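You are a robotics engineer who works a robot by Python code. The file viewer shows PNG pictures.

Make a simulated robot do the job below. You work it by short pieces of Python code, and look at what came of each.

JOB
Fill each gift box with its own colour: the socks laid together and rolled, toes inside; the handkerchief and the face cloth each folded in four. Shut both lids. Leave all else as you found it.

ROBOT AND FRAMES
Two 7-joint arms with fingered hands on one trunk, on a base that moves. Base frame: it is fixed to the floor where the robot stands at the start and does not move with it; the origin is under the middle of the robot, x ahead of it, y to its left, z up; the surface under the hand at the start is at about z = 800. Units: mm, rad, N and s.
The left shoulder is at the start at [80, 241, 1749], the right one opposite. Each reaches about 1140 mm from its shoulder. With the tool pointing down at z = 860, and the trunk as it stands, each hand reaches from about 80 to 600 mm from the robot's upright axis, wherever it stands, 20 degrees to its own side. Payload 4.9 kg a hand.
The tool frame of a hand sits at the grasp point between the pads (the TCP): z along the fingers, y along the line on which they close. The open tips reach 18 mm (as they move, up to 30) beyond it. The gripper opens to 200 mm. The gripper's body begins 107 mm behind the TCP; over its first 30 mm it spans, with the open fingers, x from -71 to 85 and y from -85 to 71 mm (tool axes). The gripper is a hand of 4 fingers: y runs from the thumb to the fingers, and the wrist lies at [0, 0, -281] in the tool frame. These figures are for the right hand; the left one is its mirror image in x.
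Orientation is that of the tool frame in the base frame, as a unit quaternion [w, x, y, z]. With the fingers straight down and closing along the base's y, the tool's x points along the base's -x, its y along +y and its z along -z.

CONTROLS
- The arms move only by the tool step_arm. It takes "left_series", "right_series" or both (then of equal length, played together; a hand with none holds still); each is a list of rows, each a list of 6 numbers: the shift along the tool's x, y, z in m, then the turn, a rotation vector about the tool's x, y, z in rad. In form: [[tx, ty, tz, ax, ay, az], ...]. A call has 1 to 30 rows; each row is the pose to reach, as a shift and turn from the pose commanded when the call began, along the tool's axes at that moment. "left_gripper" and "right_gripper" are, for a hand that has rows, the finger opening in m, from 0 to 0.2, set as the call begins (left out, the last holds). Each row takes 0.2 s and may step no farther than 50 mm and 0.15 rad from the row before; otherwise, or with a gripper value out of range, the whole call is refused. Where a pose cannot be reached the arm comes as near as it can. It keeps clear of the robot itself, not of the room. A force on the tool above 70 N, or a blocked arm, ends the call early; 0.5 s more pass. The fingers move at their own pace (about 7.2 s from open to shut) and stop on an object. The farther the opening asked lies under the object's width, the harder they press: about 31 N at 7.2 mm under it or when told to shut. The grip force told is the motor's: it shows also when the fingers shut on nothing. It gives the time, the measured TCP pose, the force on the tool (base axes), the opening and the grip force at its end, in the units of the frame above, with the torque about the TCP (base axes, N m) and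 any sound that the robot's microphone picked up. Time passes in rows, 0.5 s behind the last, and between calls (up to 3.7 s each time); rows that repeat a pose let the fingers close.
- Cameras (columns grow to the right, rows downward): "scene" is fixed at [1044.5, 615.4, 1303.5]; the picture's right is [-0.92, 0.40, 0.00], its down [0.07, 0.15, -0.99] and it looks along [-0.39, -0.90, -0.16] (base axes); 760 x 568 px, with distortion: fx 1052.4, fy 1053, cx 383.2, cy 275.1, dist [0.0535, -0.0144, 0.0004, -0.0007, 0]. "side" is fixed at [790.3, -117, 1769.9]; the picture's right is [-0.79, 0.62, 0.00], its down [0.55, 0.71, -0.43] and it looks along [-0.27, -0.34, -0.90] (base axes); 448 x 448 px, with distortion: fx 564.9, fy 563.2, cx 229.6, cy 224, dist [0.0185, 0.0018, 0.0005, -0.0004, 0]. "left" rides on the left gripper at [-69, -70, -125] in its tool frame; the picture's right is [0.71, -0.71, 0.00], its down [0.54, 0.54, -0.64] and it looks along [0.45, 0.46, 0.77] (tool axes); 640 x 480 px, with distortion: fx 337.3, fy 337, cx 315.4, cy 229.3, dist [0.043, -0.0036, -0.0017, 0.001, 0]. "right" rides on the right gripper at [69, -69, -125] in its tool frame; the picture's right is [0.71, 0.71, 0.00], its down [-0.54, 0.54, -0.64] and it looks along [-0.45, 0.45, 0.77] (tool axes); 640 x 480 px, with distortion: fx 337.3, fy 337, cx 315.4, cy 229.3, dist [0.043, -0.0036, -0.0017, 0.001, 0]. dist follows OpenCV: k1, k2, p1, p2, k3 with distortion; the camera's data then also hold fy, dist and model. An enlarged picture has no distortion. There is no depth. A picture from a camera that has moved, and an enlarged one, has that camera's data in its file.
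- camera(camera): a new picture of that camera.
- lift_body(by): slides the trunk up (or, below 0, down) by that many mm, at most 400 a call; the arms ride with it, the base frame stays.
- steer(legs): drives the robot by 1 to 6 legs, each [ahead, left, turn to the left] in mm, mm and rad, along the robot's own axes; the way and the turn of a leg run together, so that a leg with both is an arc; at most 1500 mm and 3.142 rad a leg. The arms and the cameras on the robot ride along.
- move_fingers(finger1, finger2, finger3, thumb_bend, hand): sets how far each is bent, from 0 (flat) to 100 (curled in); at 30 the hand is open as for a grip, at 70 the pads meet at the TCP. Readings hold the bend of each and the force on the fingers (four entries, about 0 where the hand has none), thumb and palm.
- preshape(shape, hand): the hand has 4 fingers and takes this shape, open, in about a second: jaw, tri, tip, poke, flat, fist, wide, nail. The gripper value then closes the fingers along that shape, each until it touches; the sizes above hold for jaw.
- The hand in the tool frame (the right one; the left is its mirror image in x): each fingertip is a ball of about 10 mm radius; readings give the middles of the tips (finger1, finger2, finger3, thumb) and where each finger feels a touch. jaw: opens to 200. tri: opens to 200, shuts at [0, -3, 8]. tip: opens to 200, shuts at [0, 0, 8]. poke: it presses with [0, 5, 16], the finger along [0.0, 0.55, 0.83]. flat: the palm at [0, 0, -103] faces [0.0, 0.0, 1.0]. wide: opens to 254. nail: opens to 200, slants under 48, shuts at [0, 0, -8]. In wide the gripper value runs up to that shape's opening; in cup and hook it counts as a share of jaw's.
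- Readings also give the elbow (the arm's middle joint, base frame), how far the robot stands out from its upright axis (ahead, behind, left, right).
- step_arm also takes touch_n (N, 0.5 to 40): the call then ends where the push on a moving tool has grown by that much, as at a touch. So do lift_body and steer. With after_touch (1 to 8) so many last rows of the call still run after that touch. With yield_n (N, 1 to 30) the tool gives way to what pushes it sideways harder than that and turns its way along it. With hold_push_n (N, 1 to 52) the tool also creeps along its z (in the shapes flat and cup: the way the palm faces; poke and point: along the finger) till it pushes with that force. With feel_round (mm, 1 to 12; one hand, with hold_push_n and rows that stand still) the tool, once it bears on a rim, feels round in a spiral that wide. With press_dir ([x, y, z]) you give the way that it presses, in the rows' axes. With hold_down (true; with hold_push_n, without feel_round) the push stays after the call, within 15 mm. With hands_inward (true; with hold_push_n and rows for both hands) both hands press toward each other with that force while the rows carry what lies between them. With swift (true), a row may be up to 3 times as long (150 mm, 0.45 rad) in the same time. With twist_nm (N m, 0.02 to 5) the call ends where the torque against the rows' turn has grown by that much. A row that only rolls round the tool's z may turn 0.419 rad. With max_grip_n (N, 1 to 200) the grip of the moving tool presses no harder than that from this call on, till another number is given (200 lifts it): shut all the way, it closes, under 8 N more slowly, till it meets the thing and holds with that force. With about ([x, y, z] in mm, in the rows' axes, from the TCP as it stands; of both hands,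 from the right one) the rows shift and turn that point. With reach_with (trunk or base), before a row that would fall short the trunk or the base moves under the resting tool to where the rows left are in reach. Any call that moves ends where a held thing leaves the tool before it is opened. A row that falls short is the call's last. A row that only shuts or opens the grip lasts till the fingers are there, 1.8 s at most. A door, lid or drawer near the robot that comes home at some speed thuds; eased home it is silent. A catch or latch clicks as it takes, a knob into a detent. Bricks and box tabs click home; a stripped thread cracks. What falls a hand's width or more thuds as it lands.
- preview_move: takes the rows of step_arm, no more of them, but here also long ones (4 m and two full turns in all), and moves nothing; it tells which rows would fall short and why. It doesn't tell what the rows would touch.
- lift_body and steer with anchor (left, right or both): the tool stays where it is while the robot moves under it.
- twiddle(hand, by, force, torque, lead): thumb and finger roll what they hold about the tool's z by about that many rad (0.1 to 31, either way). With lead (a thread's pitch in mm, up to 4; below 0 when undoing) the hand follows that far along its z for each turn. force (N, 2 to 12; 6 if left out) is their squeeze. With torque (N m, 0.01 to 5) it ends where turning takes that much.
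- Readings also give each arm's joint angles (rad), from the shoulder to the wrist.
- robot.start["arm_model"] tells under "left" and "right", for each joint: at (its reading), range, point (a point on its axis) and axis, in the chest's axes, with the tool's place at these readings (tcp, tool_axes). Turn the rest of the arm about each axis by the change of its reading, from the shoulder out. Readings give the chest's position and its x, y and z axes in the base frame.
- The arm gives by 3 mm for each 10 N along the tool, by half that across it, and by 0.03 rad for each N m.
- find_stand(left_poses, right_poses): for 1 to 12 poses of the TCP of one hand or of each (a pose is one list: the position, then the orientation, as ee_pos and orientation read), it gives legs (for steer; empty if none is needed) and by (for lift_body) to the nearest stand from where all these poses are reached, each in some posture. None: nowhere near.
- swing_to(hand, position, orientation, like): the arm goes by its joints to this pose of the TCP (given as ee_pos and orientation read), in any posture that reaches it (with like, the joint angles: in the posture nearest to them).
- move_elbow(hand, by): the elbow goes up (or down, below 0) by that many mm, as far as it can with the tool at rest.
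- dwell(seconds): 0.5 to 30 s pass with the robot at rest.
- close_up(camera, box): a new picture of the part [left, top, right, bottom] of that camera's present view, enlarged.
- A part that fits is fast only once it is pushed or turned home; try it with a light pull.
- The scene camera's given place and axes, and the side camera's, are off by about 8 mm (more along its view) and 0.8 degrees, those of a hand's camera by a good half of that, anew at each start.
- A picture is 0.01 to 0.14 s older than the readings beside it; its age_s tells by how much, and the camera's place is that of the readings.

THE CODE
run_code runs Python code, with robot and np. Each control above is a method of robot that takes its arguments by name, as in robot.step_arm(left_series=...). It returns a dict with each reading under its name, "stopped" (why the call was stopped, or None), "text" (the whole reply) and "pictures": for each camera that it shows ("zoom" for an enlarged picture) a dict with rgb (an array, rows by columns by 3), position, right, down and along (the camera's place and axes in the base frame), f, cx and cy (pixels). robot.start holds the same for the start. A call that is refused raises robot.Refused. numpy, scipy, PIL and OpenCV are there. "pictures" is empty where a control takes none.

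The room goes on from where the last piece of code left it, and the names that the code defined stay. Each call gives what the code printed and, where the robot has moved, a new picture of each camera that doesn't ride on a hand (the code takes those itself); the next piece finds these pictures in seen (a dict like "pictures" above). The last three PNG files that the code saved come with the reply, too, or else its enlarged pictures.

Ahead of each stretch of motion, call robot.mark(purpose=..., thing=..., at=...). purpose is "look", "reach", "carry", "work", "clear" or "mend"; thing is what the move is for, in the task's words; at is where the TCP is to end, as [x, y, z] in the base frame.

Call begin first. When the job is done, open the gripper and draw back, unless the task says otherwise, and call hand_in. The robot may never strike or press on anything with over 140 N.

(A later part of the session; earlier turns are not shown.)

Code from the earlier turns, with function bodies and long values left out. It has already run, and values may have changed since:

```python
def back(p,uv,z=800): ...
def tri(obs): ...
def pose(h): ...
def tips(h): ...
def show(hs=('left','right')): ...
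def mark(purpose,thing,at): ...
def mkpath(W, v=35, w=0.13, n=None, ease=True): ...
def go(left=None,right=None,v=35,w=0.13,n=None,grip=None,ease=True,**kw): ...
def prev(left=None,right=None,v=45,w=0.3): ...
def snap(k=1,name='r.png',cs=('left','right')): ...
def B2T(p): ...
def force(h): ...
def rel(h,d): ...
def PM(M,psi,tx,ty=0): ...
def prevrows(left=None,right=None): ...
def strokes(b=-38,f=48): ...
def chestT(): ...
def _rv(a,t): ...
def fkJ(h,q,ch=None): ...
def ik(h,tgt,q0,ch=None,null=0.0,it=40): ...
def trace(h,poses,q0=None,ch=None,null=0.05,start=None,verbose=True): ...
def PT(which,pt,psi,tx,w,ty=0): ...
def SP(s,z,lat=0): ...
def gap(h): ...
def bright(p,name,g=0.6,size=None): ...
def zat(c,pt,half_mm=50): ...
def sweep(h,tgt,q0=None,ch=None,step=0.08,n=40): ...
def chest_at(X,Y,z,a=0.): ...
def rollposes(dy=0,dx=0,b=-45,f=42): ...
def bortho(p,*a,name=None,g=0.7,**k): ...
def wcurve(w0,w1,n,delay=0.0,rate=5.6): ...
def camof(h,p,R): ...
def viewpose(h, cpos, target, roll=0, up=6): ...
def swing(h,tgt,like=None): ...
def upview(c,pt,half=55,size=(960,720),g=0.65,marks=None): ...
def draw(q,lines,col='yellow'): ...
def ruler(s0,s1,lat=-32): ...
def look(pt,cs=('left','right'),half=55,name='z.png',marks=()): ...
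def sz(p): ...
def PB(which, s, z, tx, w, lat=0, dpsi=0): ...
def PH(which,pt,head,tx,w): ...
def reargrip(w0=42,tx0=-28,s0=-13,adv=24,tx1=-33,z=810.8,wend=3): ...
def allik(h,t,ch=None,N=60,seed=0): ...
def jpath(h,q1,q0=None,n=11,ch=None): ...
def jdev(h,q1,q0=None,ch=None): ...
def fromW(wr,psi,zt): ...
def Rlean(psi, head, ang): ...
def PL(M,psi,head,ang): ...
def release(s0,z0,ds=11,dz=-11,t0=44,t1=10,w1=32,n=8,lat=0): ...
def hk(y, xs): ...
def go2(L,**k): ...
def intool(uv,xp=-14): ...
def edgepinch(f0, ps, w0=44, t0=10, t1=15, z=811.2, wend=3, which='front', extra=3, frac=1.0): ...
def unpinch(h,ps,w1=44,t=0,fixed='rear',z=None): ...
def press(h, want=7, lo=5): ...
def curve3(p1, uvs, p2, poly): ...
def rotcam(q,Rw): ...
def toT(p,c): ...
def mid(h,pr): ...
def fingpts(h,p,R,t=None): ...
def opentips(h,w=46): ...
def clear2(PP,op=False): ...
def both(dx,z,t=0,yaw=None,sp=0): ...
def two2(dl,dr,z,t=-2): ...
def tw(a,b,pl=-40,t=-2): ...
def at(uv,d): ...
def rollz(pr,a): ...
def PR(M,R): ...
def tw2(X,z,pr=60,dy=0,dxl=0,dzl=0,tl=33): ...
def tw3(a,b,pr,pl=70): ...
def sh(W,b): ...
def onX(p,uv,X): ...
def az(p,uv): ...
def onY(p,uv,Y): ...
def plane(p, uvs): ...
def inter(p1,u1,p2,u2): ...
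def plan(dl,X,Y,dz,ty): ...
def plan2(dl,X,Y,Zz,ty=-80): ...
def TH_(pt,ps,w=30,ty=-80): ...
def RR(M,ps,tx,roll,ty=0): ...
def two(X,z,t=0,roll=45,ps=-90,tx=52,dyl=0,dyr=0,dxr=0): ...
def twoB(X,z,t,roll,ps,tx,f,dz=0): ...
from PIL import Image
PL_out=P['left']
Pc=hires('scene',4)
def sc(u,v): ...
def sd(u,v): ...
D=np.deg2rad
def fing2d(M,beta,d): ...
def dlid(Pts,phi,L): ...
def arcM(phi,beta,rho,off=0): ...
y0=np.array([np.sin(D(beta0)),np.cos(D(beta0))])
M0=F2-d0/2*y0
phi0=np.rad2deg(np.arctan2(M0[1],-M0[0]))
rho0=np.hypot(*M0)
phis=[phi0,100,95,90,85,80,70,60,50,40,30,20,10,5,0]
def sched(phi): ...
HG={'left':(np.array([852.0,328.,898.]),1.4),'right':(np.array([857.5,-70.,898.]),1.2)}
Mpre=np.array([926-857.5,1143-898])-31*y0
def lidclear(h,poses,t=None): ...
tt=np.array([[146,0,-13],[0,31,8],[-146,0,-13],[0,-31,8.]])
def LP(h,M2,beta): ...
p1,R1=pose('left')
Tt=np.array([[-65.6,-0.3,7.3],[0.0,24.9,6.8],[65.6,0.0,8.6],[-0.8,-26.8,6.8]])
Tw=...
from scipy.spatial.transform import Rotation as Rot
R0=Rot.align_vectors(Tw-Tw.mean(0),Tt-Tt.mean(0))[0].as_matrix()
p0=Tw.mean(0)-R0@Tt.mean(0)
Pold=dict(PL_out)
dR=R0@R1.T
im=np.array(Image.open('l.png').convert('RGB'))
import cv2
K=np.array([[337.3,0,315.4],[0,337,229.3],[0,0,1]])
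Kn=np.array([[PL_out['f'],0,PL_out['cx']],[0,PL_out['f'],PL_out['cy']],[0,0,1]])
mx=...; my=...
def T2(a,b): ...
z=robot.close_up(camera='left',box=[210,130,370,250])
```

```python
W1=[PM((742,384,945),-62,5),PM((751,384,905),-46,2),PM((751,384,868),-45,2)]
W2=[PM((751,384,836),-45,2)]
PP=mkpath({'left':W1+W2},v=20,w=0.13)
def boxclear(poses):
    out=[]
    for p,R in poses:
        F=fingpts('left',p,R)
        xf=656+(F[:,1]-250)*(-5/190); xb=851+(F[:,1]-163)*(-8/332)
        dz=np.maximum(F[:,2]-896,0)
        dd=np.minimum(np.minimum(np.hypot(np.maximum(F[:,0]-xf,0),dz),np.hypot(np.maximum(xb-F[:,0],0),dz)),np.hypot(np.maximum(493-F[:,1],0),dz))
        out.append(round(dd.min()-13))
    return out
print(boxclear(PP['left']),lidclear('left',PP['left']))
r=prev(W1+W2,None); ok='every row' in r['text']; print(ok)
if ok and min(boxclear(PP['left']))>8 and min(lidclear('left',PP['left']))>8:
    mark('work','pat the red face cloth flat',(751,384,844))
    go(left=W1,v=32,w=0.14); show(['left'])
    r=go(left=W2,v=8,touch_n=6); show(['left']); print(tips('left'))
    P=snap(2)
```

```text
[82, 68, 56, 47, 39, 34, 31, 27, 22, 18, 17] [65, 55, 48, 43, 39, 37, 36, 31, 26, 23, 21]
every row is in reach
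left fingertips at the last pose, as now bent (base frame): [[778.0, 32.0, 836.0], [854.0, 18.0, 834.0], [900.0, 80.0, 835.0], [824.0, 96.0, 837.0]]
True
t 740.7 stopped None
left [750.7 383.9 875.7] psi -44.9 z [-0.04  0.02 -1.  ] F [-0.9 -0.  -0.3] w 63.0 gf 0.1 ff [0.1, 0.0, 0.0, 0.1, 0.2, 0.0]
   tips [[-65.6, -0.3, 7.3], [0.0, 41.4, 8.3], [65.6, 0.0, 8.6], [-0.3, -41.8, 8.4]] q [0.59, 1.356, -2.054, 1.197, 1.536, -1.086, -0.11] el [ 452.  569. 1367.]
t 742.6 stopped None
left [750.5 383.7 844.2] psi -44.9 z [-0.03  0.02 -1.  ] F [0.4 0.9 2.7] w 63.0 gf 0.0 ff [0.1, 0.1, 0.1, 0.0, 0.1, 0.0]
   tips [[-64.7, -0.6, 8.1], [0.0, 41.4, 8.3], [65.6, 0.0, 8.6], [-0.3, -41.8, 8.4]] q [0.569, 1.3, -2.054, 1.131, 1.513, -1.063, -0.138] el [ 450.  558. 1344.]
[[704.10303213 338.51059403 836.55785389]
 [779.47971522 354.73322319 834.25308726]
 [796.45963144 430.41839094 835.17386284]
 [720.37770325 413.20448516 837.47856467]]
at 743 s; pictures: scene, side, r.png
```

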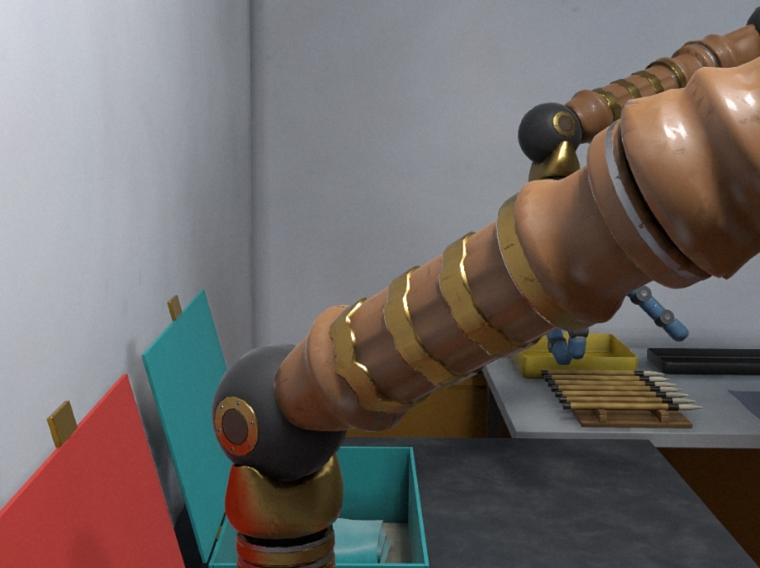

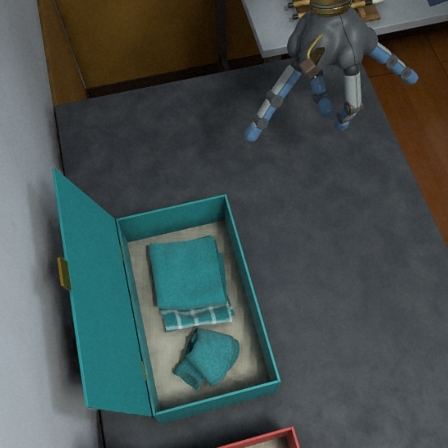

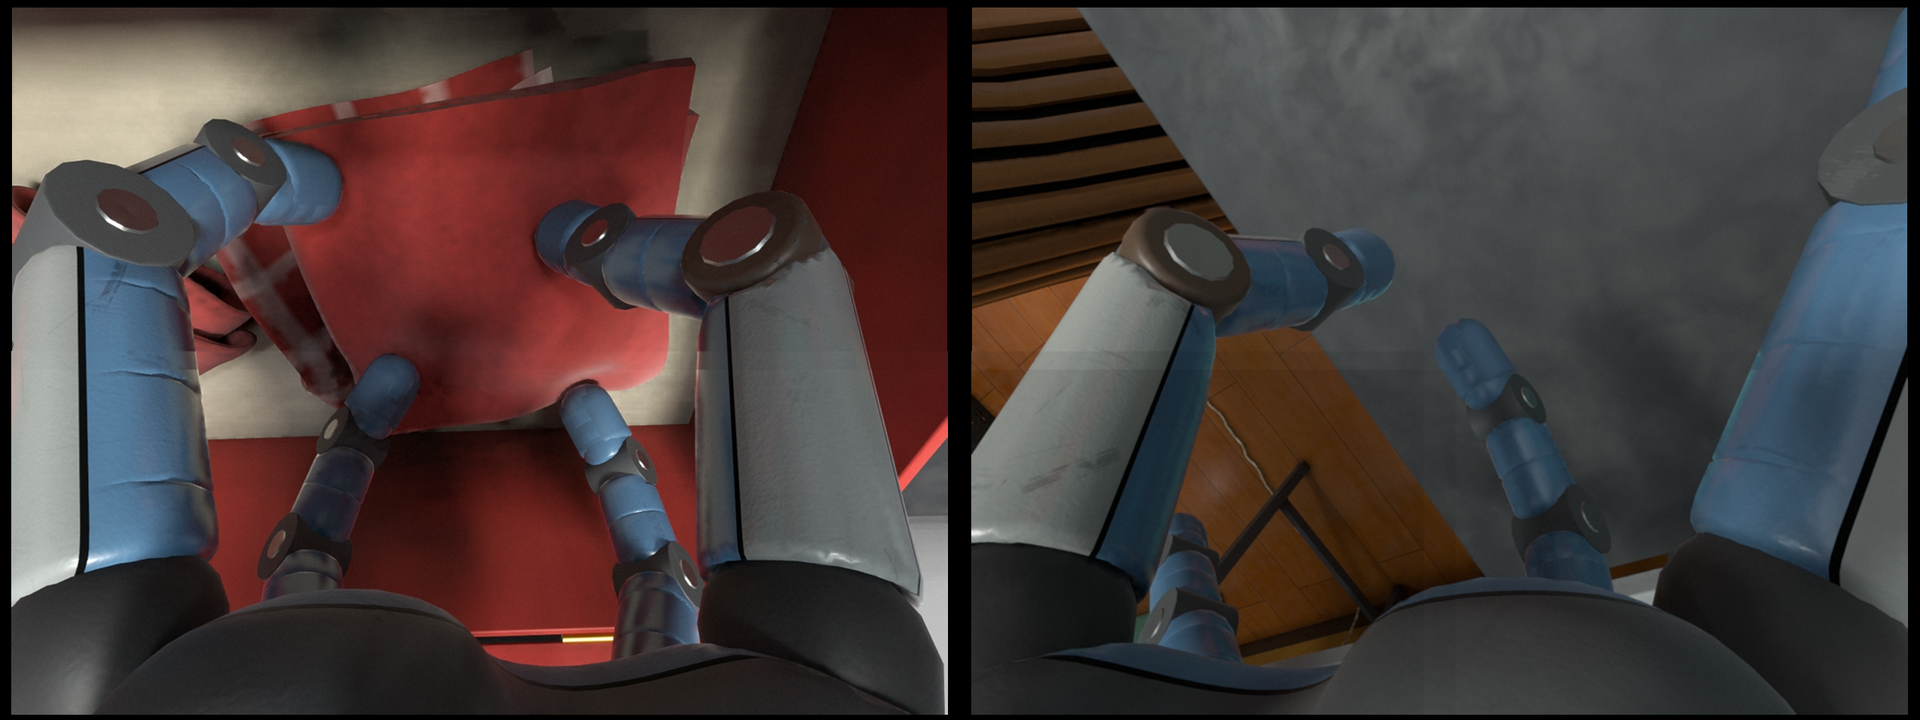

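```python
mark('reach','lids of both gift boxes',(745,378,1008))
WL=[PM((751,384,880),-45,2),PM((750,383,935),-45,0),PM((746,376,1000),-42,-4)]
WR=[PM((520,-262,1040),-69,14),PM((610,-210,1088),-50,2)]
PP=mkpath({'left':WL,'right':WR},v=35,w=0.13)
print(boxclear(PP['left']),lidclear('left',PP['left']),lidclear('right',PP['right']))
r=go(left=WL,right=WR,v=35,w=0.13,grip={'right':44}); show(['left','right'])
Pdown=P['left']
P=snap(3)
bortho(P['left'],620,900,140,540,z=830,s=3,grid=50,name='a.png')
```

```text
Traceback (most recent call last):
  File "code329", line 4, in <module>
    PP=mkpath({'left':WL,'right':WR},v=35,w=0.13)
  File "code9", line 10, in mkpath
    fp=PchipInterpolator(np.arange(m+1),P,axis=0);fr=Slerp(np.arange(m+1),Rot.from_matrix(np.array([a[1] for a in pts])))
ValueError: The length of `y` along `axis`=0 doesn't match the length of `x`
at 743 s; pictures: none, as the robot has not moved
```

```python
WR=[PM((505,-272,1030),-73,17),PM((555,-242,1060),-62,10),PM((615,-207,1090),-50,2)]
PP=mkpath({'left':WL,'right':WR},v=35,w=0.13)
print(boxclear(PP['left']),lidclear('left',PP['left']),lidclear('right',PP['right']))
r=go(left=WL,right=WR,v=35,w=0.13,grip={'right':44}); show(['left','right'])
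Pdown=P['left']
P=snap(3)
bortho(P['left'],620,900,140,540,z=830,s=3,grid=50,name='a.png')
```

```text
[22, 30, 38, 54, 78, 94, 102] [26, 34, 42, 50, 61, 68, 71] [99, 99, 99, 99, 99, 99, 99]
stopped in row 3 (left hand): the held thing left the tool; the commanded pose is now the measured one
t 743.8 stopped stopped in row 3 (left hand): the held thing left the tool; the commanded pose is now the measured one
left [750.6 383.2 902.5] psi -45.1 z [-0.02  0.02 -1.  ] F [-0.6  0.3 -1. ] w 63.0 gf 0.1 ff [0.0, 0.0, 0.0, 0.0, 0.0, 0.0]
   tips [[-64.7, -0.6, 8.1], [0.0, 41.4, 8.3], [65.6, 0.0, 8.6], [-0.3, -41.8, 8.4]] q [0.62, 1.4, -2.047, 1.272, 1.531, -1.087, -0.08] el [ 449.  583. 1386.]
right [ 517.5 -267.4 1045.3] psi -70.1 z [-0.08  0.25 -0.96] F [ 2.6 -1.7  1.2] w 45.4 gf 0.1 ff [0.0, 0.0, 0.0, 0.0, 0.1, 0.0]
   tips [[146.1, -0.1, -13.9], [0.5, 31.5, 7.9], [-145.5, 0.7, -13.2], [0.1, -33.0, 8.3]] q [1.349, 1.527, -1.918, 1.991, 1.649, -1.19, 1.806] el [ 204. -549. 1447.]
at 744 s; pictures: scene, side, r.png, a.png
```

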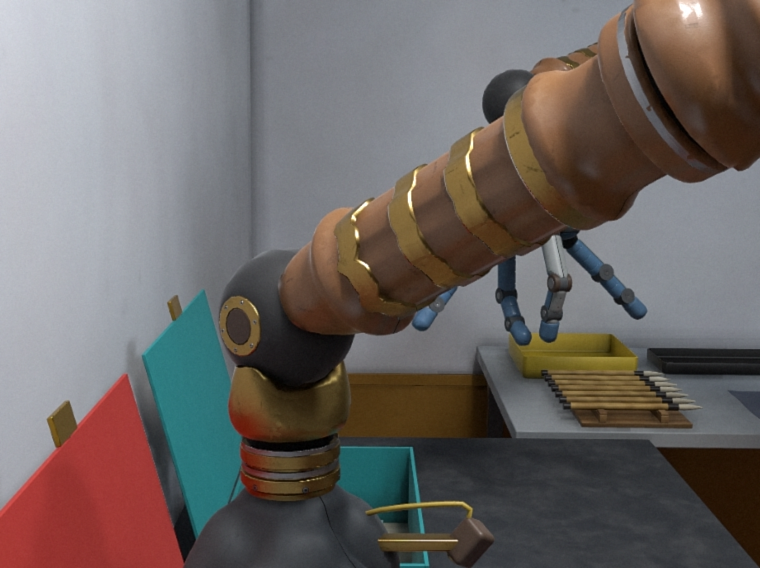

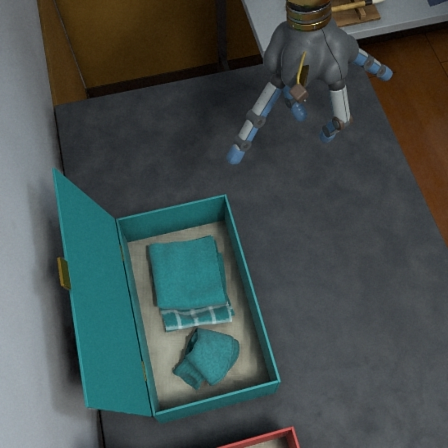

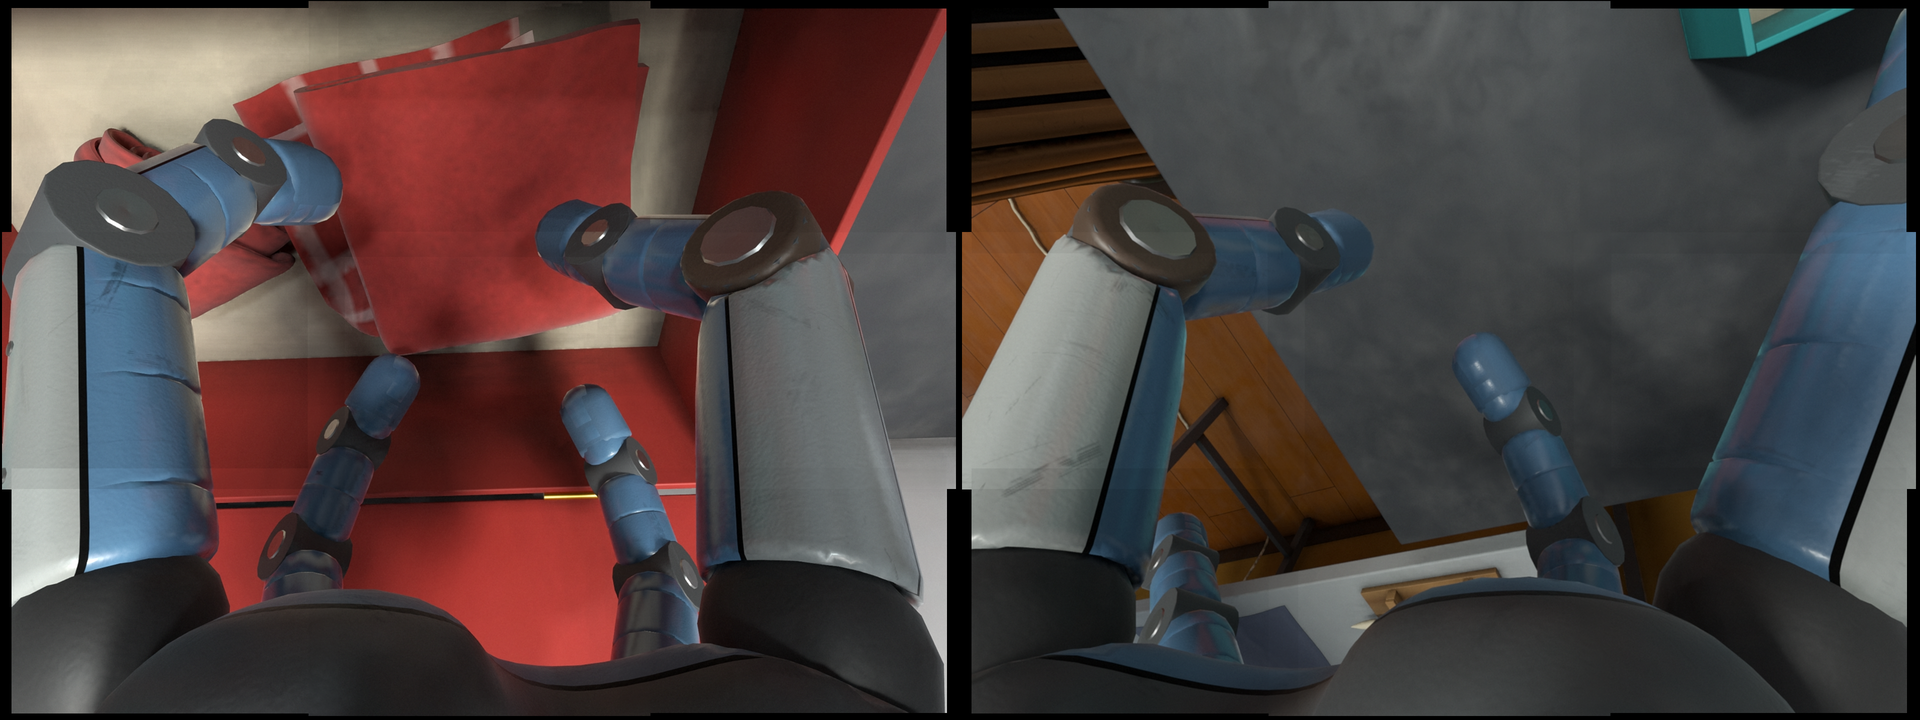

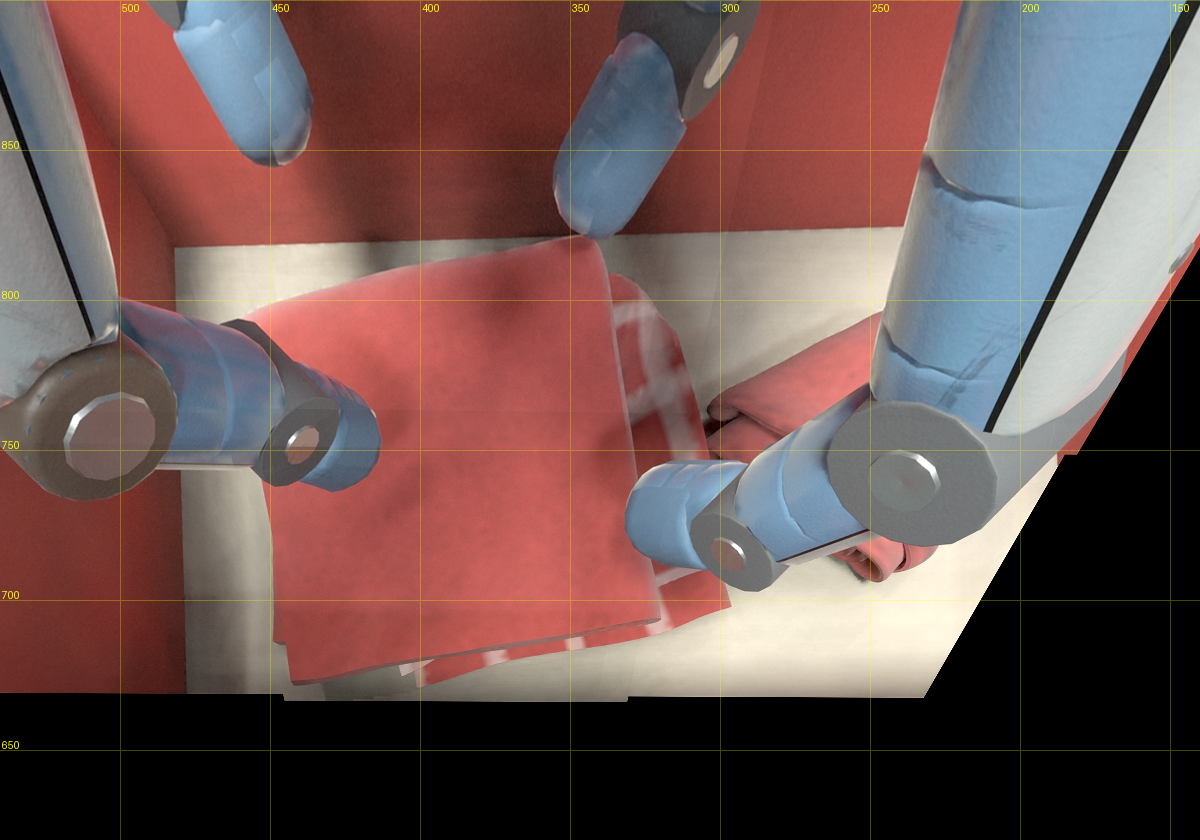

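```python
Pmid=P['left']
WL=[PM((750,383,940),-45,0),PM((746,376,1000),-42,-4)]
WR=[PM((570,-233,1068),-59,8),PM((630,-198,1094),-47,0)]
r=go(left=WL,right=WR,v=35,w=0.13,grip={'right':44}); show(['left','right'])
P=snap(3)
Image.fromarray(Pmid['rgb'][:1000,400:1500]).save('a.png')
Image.fromarray(P['left']['rgb'][:1000,400:1500]).save('b.png')
```

```text
t 746.0 stopped None
left [ 745.4  376.6 1006.7] psi -41.8 z [ 0.06 -0.05 -1.  ] F [-0.1 -0.3  1.3] w 63.0 gf 0.0 ff [0.0, 0.1, 0.0, 0.0, 0.0, 0.0]
   tips [[-64.7, -0.6, 8.1], [0.0, 41.4, 8.3], [65.6, 0.0, 8.6], [-0.3, -41.8, 8.4]] q [0.742, 1.532, -1.962, 1.518, 1.541, -1.101, 0.065] el [ 426.  632. 1449.]
right [ 630.6 -197.2 1101.8] psi -47.0 z [-0.  0. -1.] F [2.2 0.2 0.6] w 45.4 gf 0.1 ff [0.0, 0.0, 0.1, 0.1, 0.0, 0.0]
   tips [[146.1, -0.1, -13.9], [0.5, 31.5, 7.9], [-145.5, 0.7, -13.2], [0.1, -33.0, 8.3]] q [1.005, 1.639, -1.845, 1.901, 1.545, -1.286, 1.707] el [ 342. -478. 1501.]
at 746 s; pictures: scene, side, r.png, a.png, b.png
```

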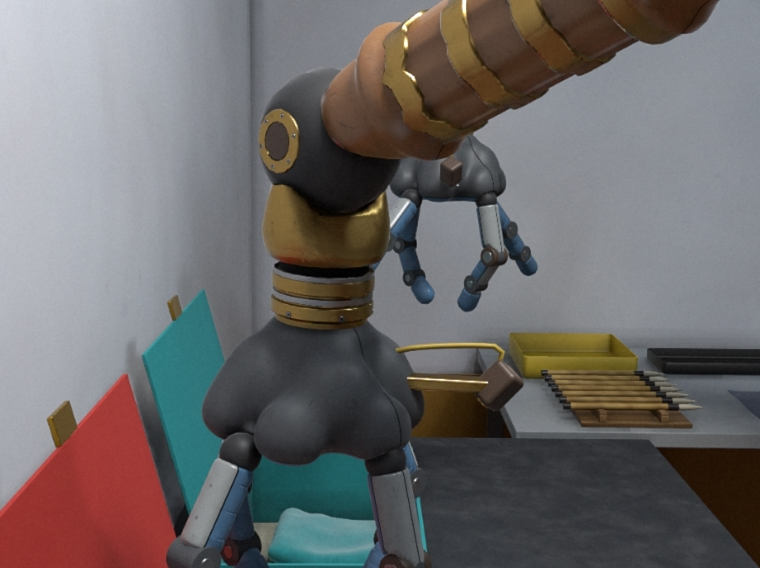

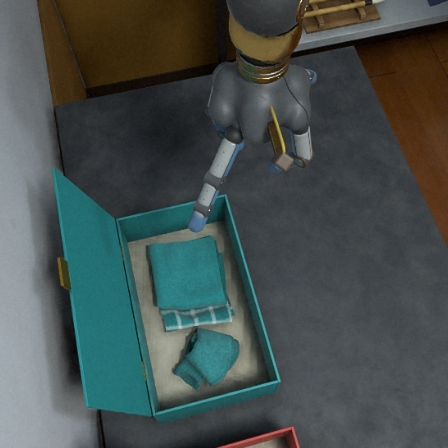

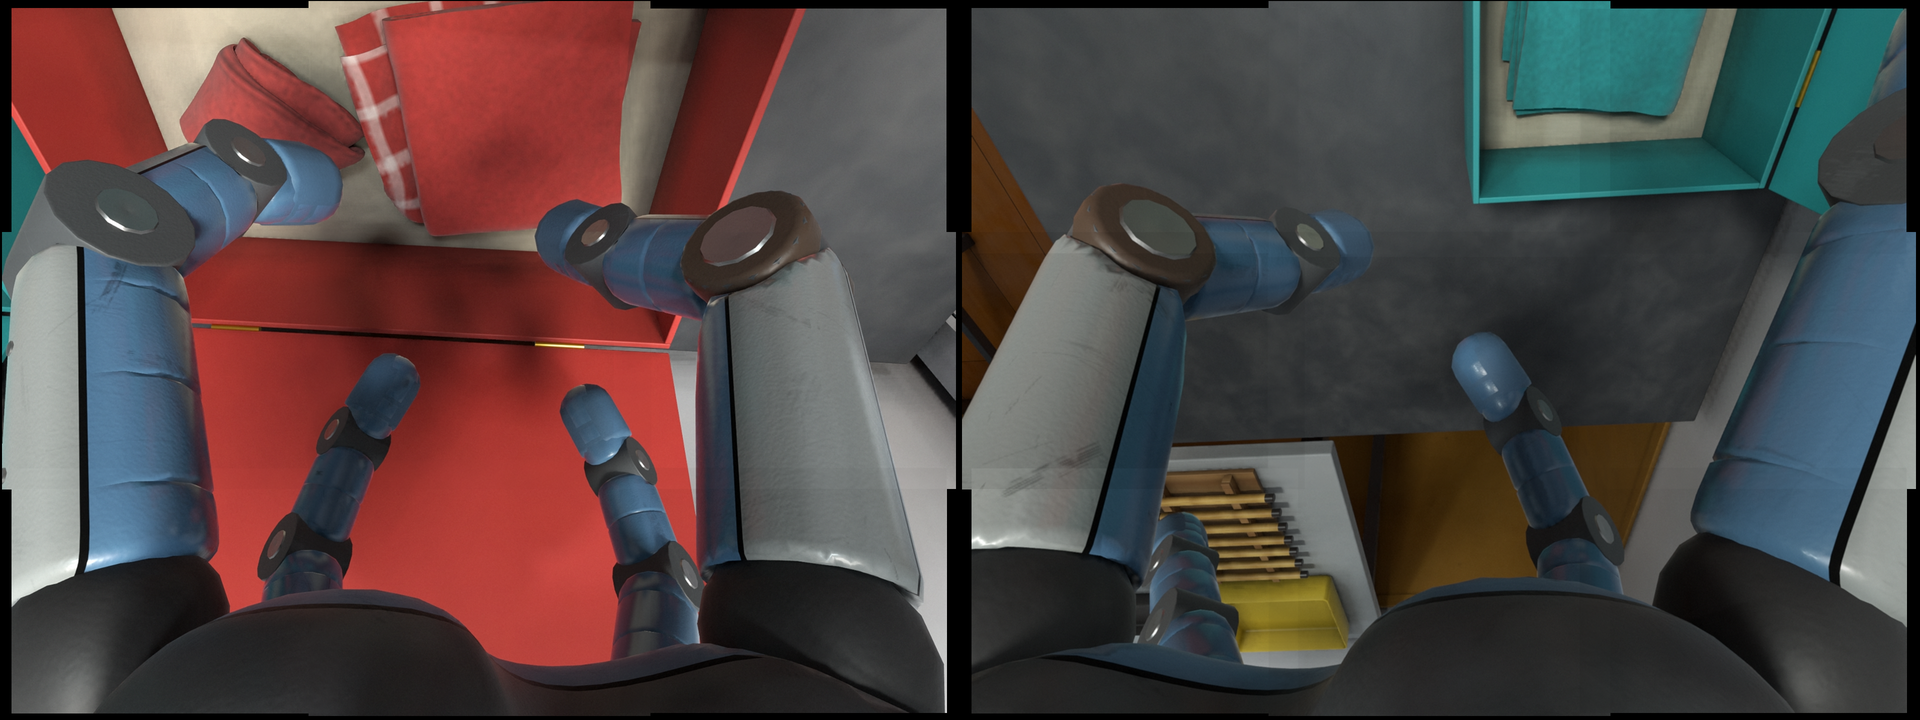

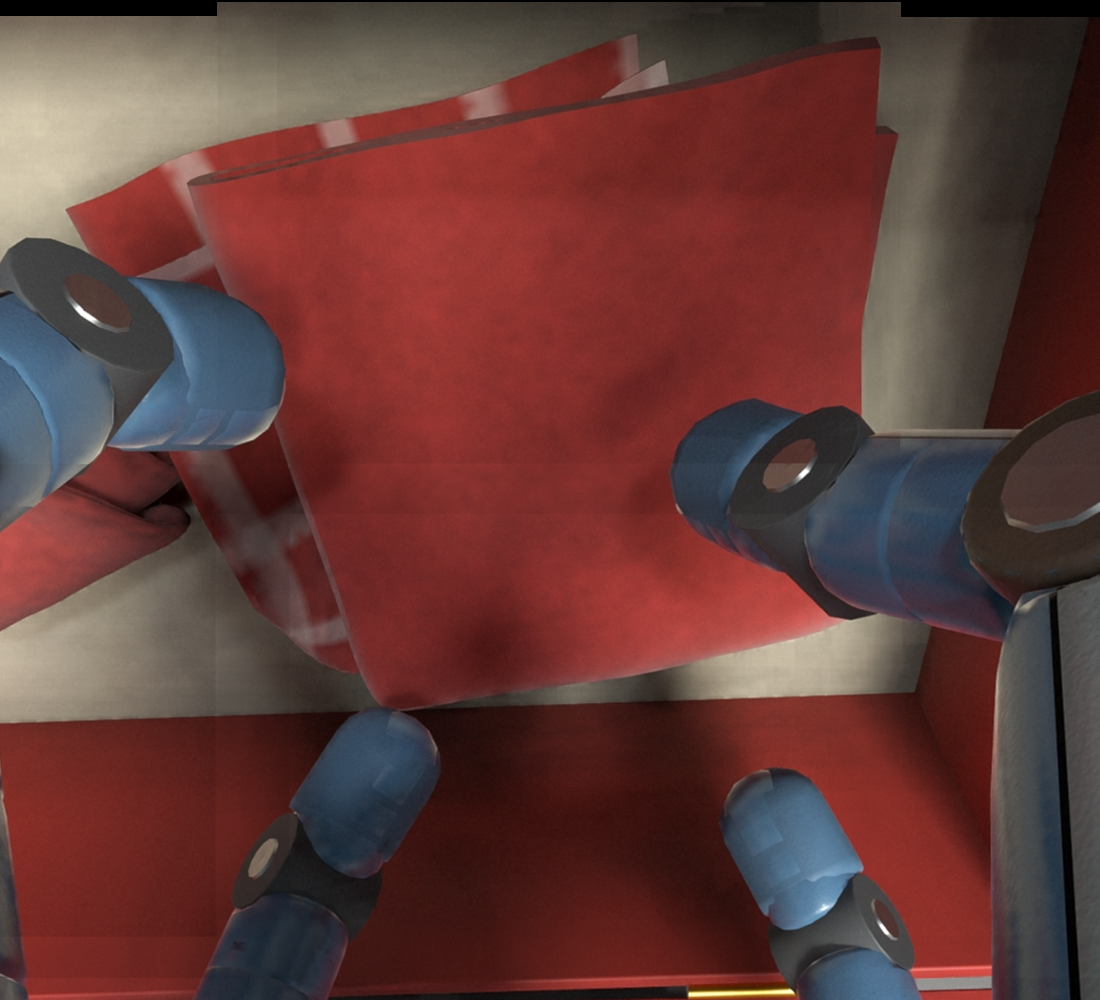

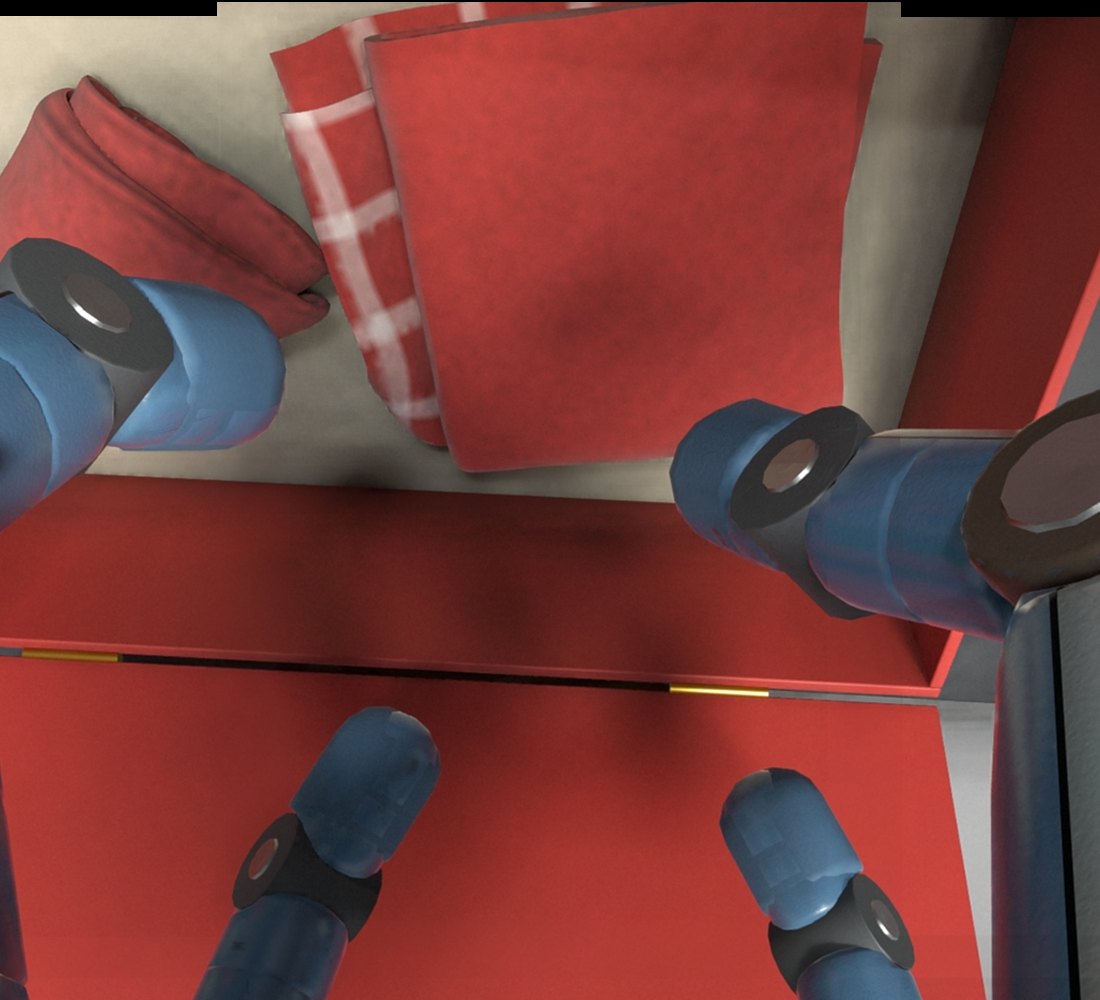

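```python
Pup=P['left']
def T2(a,b): 
    r=tri([(Pmid,(a[0]+400,a[1])),(Pup,(b[0]+400,b[1]))]); return np.round(r[0],1),r[1]
for n,a,b in [('hanky front corner',(67,209),(272,54)),('hanky cross2',(256,548),(382,328)),('hanky cross3',(312,634),(402,410)),('face c1',(188,183),(365,39)),('face c2',(392,708),(466,470)),('face c4',(895,132),(881,42)),('hinge end',(688,994),(670,689))]:
    print(n,T2(a,b))
for uv in [(22,654),(120,659),(670,689),(768,693),(940,693)]:
    print(uv,back(Pup,(uv[0]+400,uv[1]),897))
WL=[PM((765,360,1075),-28,-13),PM((825,338,1126),-9,-27),LP('left',Mpre,56)]
WR=[PM((715,-150,1114),-31,-12),PM((815,-98,1128),-11,-26),LP('right',Mpre,56)]
PP=mkpath({'left':WL,'right':WR},v=32,w=0.13)
for h in PP: print(h,lidclear(h,PP[h],tt if h=='right' else tt*[-1,1,1]))
print(clear2(PP))
r=prev(WL,WR); print('every row' in r['text'])
```

```text
hanky front corner (array([701.3, 290.9, 816.8]), array([0.2, 0.2]))
hanky cross2 (array([766.3, 320.6, 838.4]), array([0.1, 0.1]))
hanky cross3 (array([804.9, 322.7, 817.6]), array([1.2, 1.2]))
face c1 (array([695. , 317.9, 823.6]), array([0., 0.]))
face c2 (array([811.9, 346.2, 840.3]), array([0.2, 0.2]))
face c4 (array([688.6, 452.8, 816.4]), array([0., 0.]))
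hinge end (array([847.3, 416.2, 900.4]), array([0.1, 0.1]))
(22, 654) [[856.28428255 210.09893682 897.        ]]
(120, 659) [[855.26566711 241.72334731 897.        ]]
(670, 689) [[850.46682872 416.61597821 897.        ]]
(768, 693) [[849.04833932 447.25273042 897.        ]]
(940, 693) [[843.63784112 499.60396722 897.        ]]
left [33, 45, 53, 60, 65, 68, 53, 35, 20, 17, 19]
right [154, 140, 125, 112, 101, 91, 74, 43, 22, 18, 19]
[399, 367, 337, 307, 276, 247, 221, 200, 182, 172, 169]
every row is in reach
left fingertips at the last pose, as now bent (base frame): [[926.0, -111.0, 1125.0], [982.0, -64.0, 1149.0], [975.0, 10.0, 1125.0], [918.0, -38.0, 1102.0]]
right fingertips at the last pose, as now bent (base frame): [[841.0, -279.0, 1144.0], [822.0, -428.0, 1143.0], [732.0, -549.0, 1143.0], [773.0, -408.0, 1108.0]]
True
at 746 s; pictures: scene, side
```

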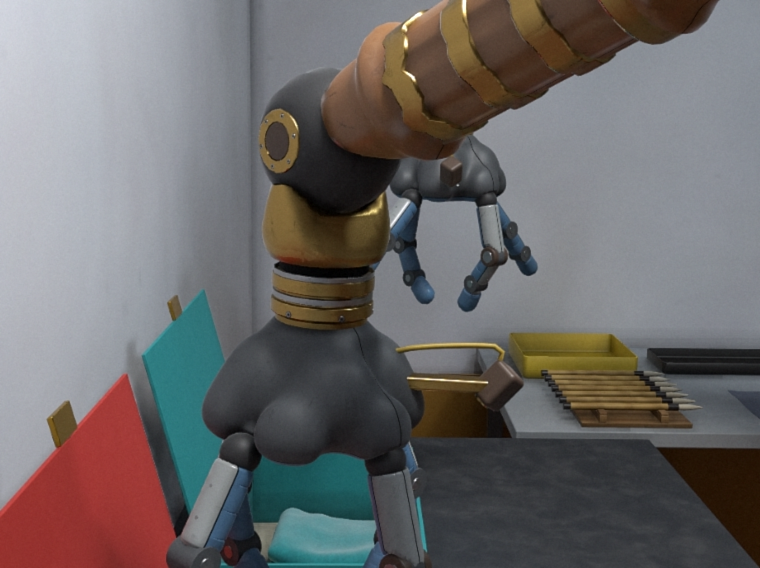

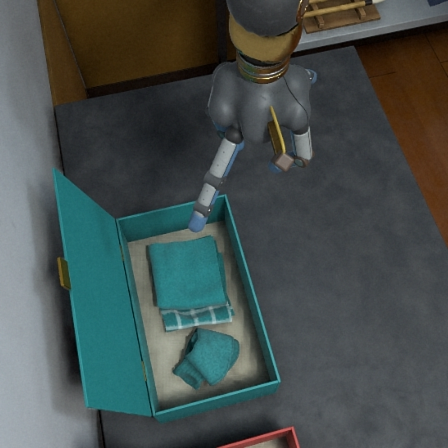

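```python
mark('reach','tabs of both lids',tuple(LP('left',Mpre,56)[0]))
r=go(left=WL,right=WR,v=32,w=0.13,grip={'left':44,'right':44},max_grip_n=8); show(['left','right'])
print(np.round(tips('left'),1)); print(np.round(tips('right'),1))
P=snap(3)
z=robot.close_up(camera='scene',box=[0,200,300,500]); Image.fromarray(z['pictures']['zoom']['rgb']).resize((1100,1100) if False else (1200,897),Image.LANCZOS).save('a.png'); print(z['pictures']['zoom']['rgb'].shape)
```

```text
t 748.7 stopped None
left [ 890.5  329.8 1131.5] psi 1.3 z [ 0.56  0.01 -0.83] F [-0.5  0.2  0.7] w 43.9 gf 0.2 ff [0.0, 0.1, 0.0, 0.1, 0.0, 0.0]
   tips [[-144.6, -0.2, -11.5], [0.3, 31.3, 8.3], [146.2, 0.0, -14.3], [0.5, -32.5, 7.9]] q [0.679, 1.604, -1.857, 1.578, 1.031, -0.969, 1.169] el [ 444.  609. 1484.]
right [ 896.6  -68.6 1132.4] psi 1.3 z [ 0.56  0.01 -0.83] F [ 0.5 -0.3  0.8] w 45.4 gf 0.1 ff [0.0, 0.0, 0.0, 0.0, 0.0, 0.1]
   tips [[146.1, -0.1, -13.9], [0.5, 31.5, 7.9], [-145.5, 0.7, -13.2], [0.1, -33.0, 8.3]] q [0.625, 1.635, -1.895, 1.548, 1.072, -0.922, 1.15] el [ 454. -353. 1497.]
[[ 887.1  185.1 1141.2]
 [ 921.   330.8 1142.2]
 [ 879.1  475.8 1143. ]
 [ 868.   329.7 1106.7]]
[[ 885.3   77.3 1143.7]
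 [ 927.1  -67.3 1143.5]
 [ 893.1 -214.2 1143.9]
 [ 873.9  -69.  1107.1]]
(568, 760, 3)
at 749 s; pictures: scene, side, r.png, a.png
```

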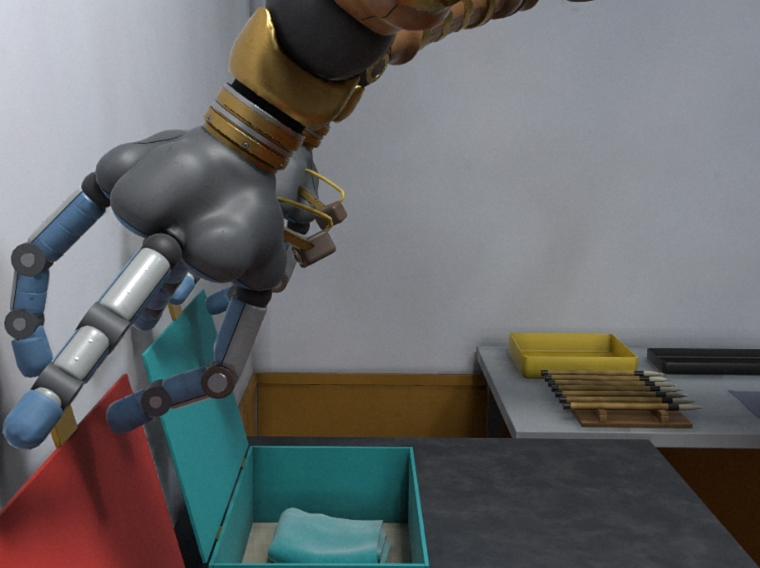

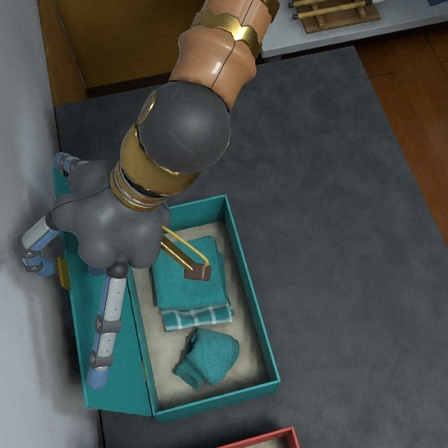

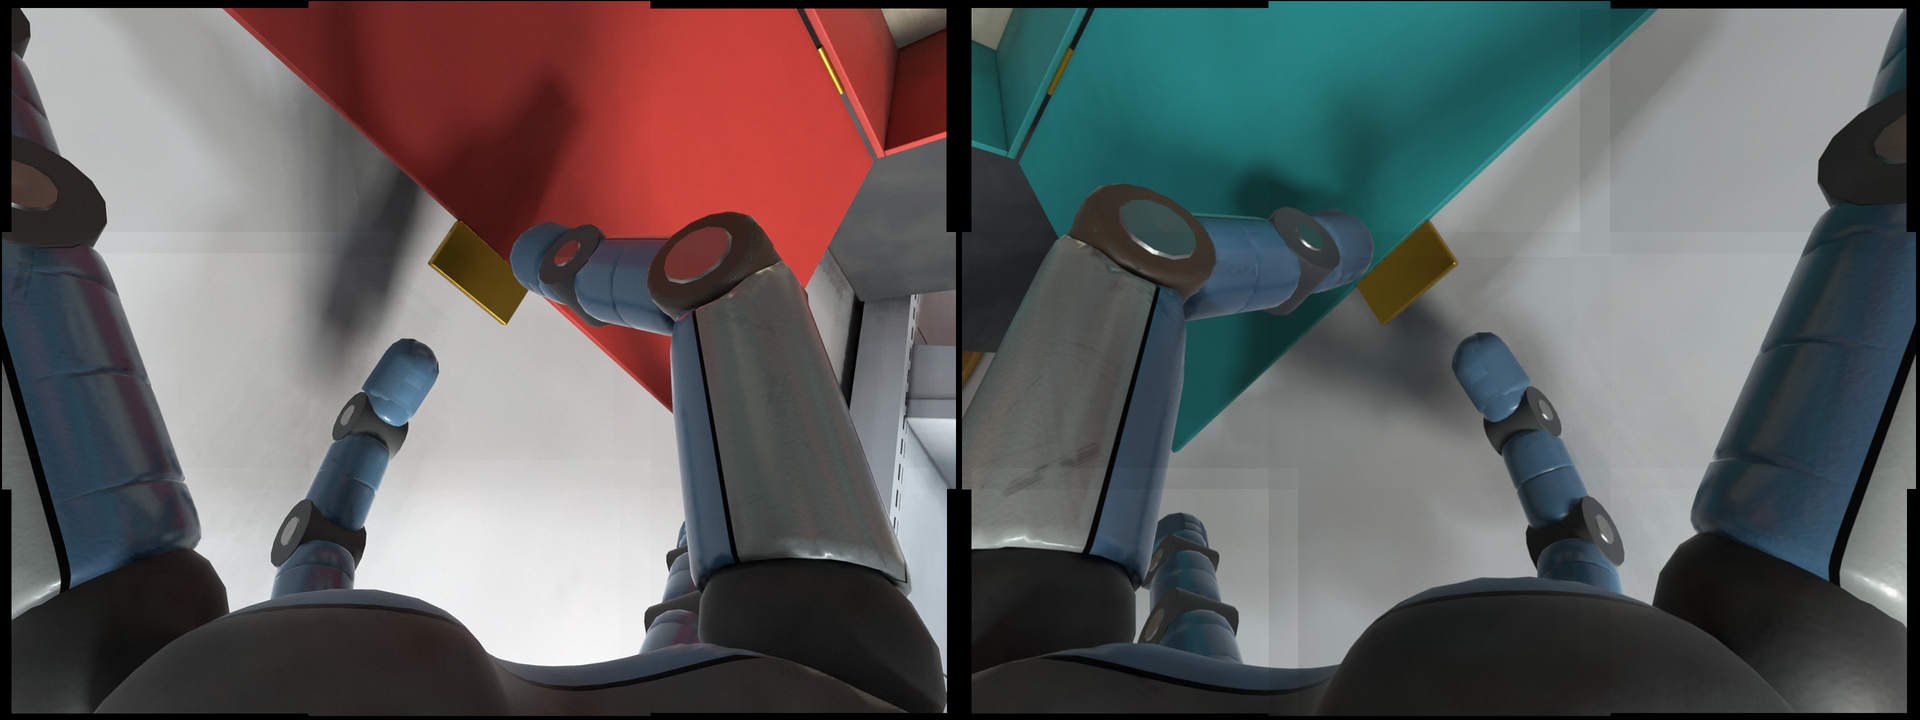

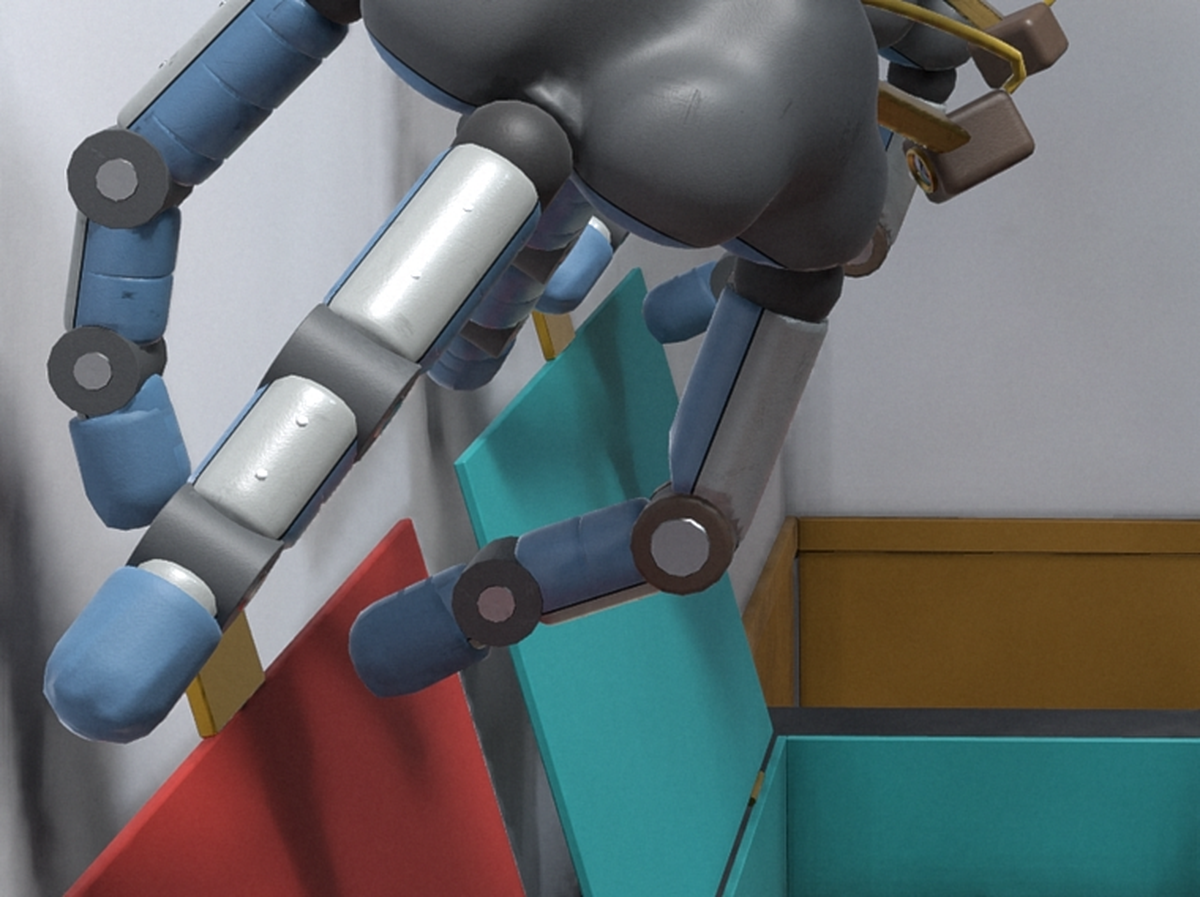

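```python
print(tri([(P['left'],(860,526)),sc(279,602)]),tri([(P['left'],(1010,646)),sc(210,670)]))
print(tri([(P['right'],(992,528)),sc(680,209),sd(151,543)]),tri([(P['right'],(850,648)),sc(708,182),sd(137,432)]))
for h,uv in [('left',(1660,142)),('right',(204,140))]:
    print(h,back(P[h],uv,899))
# closing schedule
def sched(phi):
    beta=np.interp(phi,[0,20,45,70,85,110],[25,30,42,53,56,56])
    rho=np.interp(phi,[0,25,50,70,85,95,phi0],[211,212,214,213,208,203,rho0])
    return beta,rho
for phi in phis:
    beta,rho=sched(phi)
    for d in (62,40):
        M=arcM(phi,beta,rho); f2,th,idle=fing2d(M,beta,d)
        ph=np.arange(phi-8,phi+8,0.1); u=np.array([-np.cos(D(phi)),np.sin(D(phi))])
        ok=[p for p in ph if dlid(f2,p,225)>0 and dlid(th,p,225)>0 and abs(p-phi)<6]
        print(round(phi,1),'d',d,np.round([min(ok),max(ok)],1) if ok else None,'idle',round(min(dlid(idle,p,204) for p in ok),1) if ok else None,'rho',round(f2[0]@u),round(th[0]@u),end=' | ')
    print()
```

```text
(array([ 909. ,  312.5, 1113.6]), array([2.9, 2.9])) (array([ 908.1,  351.2, 1113.4]), array([3.2, 3.2]))
(array([ 916.1,  -52.6, 1113.6]), array([1.4, 1.3, 1. ])) (array([ 916.4,  -90.1, 1114. ]), array([1.2, 1.1, 0.7]))
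left [[847.18946483 433.80807968 899.        ]]
right [[ 862.72510122 -176.8779593   899.        ]]
105.1 d 62 [102.7 106.5] idle -0.9 rho 221 174 | 105.1 d 40 None idle None rho 213 182 | 
100 d 62 [ 97.1 102.1] idle 2.2 rho 222 179 | 100 d 40 [99.6 99.8] idle 5.8 rho 214 186 | 
95 d 62 [91.6 97.7] idle 6.1 rho 223 183 | 95 d 40 [94.3 95.4] idle 7.7 rho 216 190 | 
90 d 62 [86.2 93.2] idle 9.6 rho 223 188 | 90 d 40 [89.  90.9] idle 10.2 rho 217 194 | 
85 d 62 [80.9 88.6] idle 13.0 rho 223 193 | 85 d 40 [83.8 86.1] idle 13.1 rho 218 198 | 
80 d 62 [75.7 83.8] idle 15.3 rho 223 197 | 80 d 40 [78.6 81.3] idle 15.3 rho 218 201 | 
70 d 62 [65.4 74.2] idle 19.6 rho 222 204 | 70 d 40 [68.4 71.6] idle 19.6 rho 219 207 | 
60 d 62 [55.3 64.5] idle 20.6 rho 220 207 | 60 d 40 [58.2 61.7] idle 20.6 rho 217 210 | 
50 d 62 [45.2 54.6] idle 21.4 rho 217 211 | 50 d 40 [48.2 51.8] idle 21.4 rho 216 212 | 
40 d 62 [35.2 44.8] idle 20.7 rho 213 213 | 40 d 40 [38.2 41.8] idle 20.7 rho 213 213 | 
30 d 62 [25.3 34.8] idle 19.8 rho 210 215 | 30 d 40 [28.2 31.8] idle 19.8 rho 211 214 | 
20 d 62 [15.4 24.8] idle 19.0 rho 206 217 | 20 d 40 [18.3 21.8] idle 19.0 rho 208 215 | 
10 d 62 [ 5.8 14.6] idle 18.0 rho 202 221 | 10 d 40 [ 8.5 11.6] idle 18.0 rho 205 217 | 
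5 d 62 [1.  9.5] idle 17.3 rho 200 222 | 5 d 40 [3.6 6.5] idle 17.3 rho 204 218 | 
0 d 62 [-3.8  4.3] idle 16.6 rho 198 224 | 0 d 40 [-1.3  1.4] idle 16.6 rho 203 219 |
at 749 s; pictures: none, as the robot has not moved
```

```python
HG['left']=(np.array([851.0,330.,897.5]),1.4); HG['right']=(np.array([857.5,-70.5,897.5]),1.2)
Mi=np.array([932.5-857.5,1128-898])-31*y0
M0b=M0+np.array([-0.8,-0.5])
mark('reach','tabs of both lids',tuple(LP('left',M0b,56)[0]))
r=go(left=[LP('left',Mi,56),LP('left',M0b,56)],right=[LP('right',Mi,56),LP('right',M0b,56)],v=12,w=0.1); show(['left','right'])
P=snap(2)
z=robot.close_up(camera='scene',box=[0,230,300,530]); Image.fromarray(z['pictures']['zoom']['rgb']).resize((1200,897),Image.LANCZOS).save('a.png')
```

```text
t 750.4 stopped None
left [ 896.9  331.3 1093.5] psi 1.2 z [ 0.56  0.01 -0.83] F [-2.   1.3 -0.3] w 43.9 gf 0.0 ff [0.0, 0.0, 0.0, 0.1, 0.1, 0.1]
   tips [[-144.6, -0.2, -11.5], [0.3, 31.3, 8.3], [146.2, 0.0, -14.3], [0.5, -32.5, 7.9]] q [0.66, 1.555, -1.89, 1.529, 0.99, -0.93, 1.171] el [ 448.  602. 1460.]
right [ 904.1  -68.9 1093.7] psi 1.3 z [ 0.56  0.01 -0.83] F [0.1 0.3 0.3] w 45.4 gf 0.0 ff [0.1, 0.0, 0.0, 0.0, 0.0, 0.1]
   tips [[146.1, -0.1, -13.9], [0.5, 31.5, 7.9], [-145.5, 0.7, -13.2], [0.1, -33.0, 8.3]] q [0.602, 1.585, -1.927, 1.492, 1.031, -0.885, 1.155] el [ 459. -345. 1472.]
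at 750 s; pictures: scene, side, r.png, a.png
```

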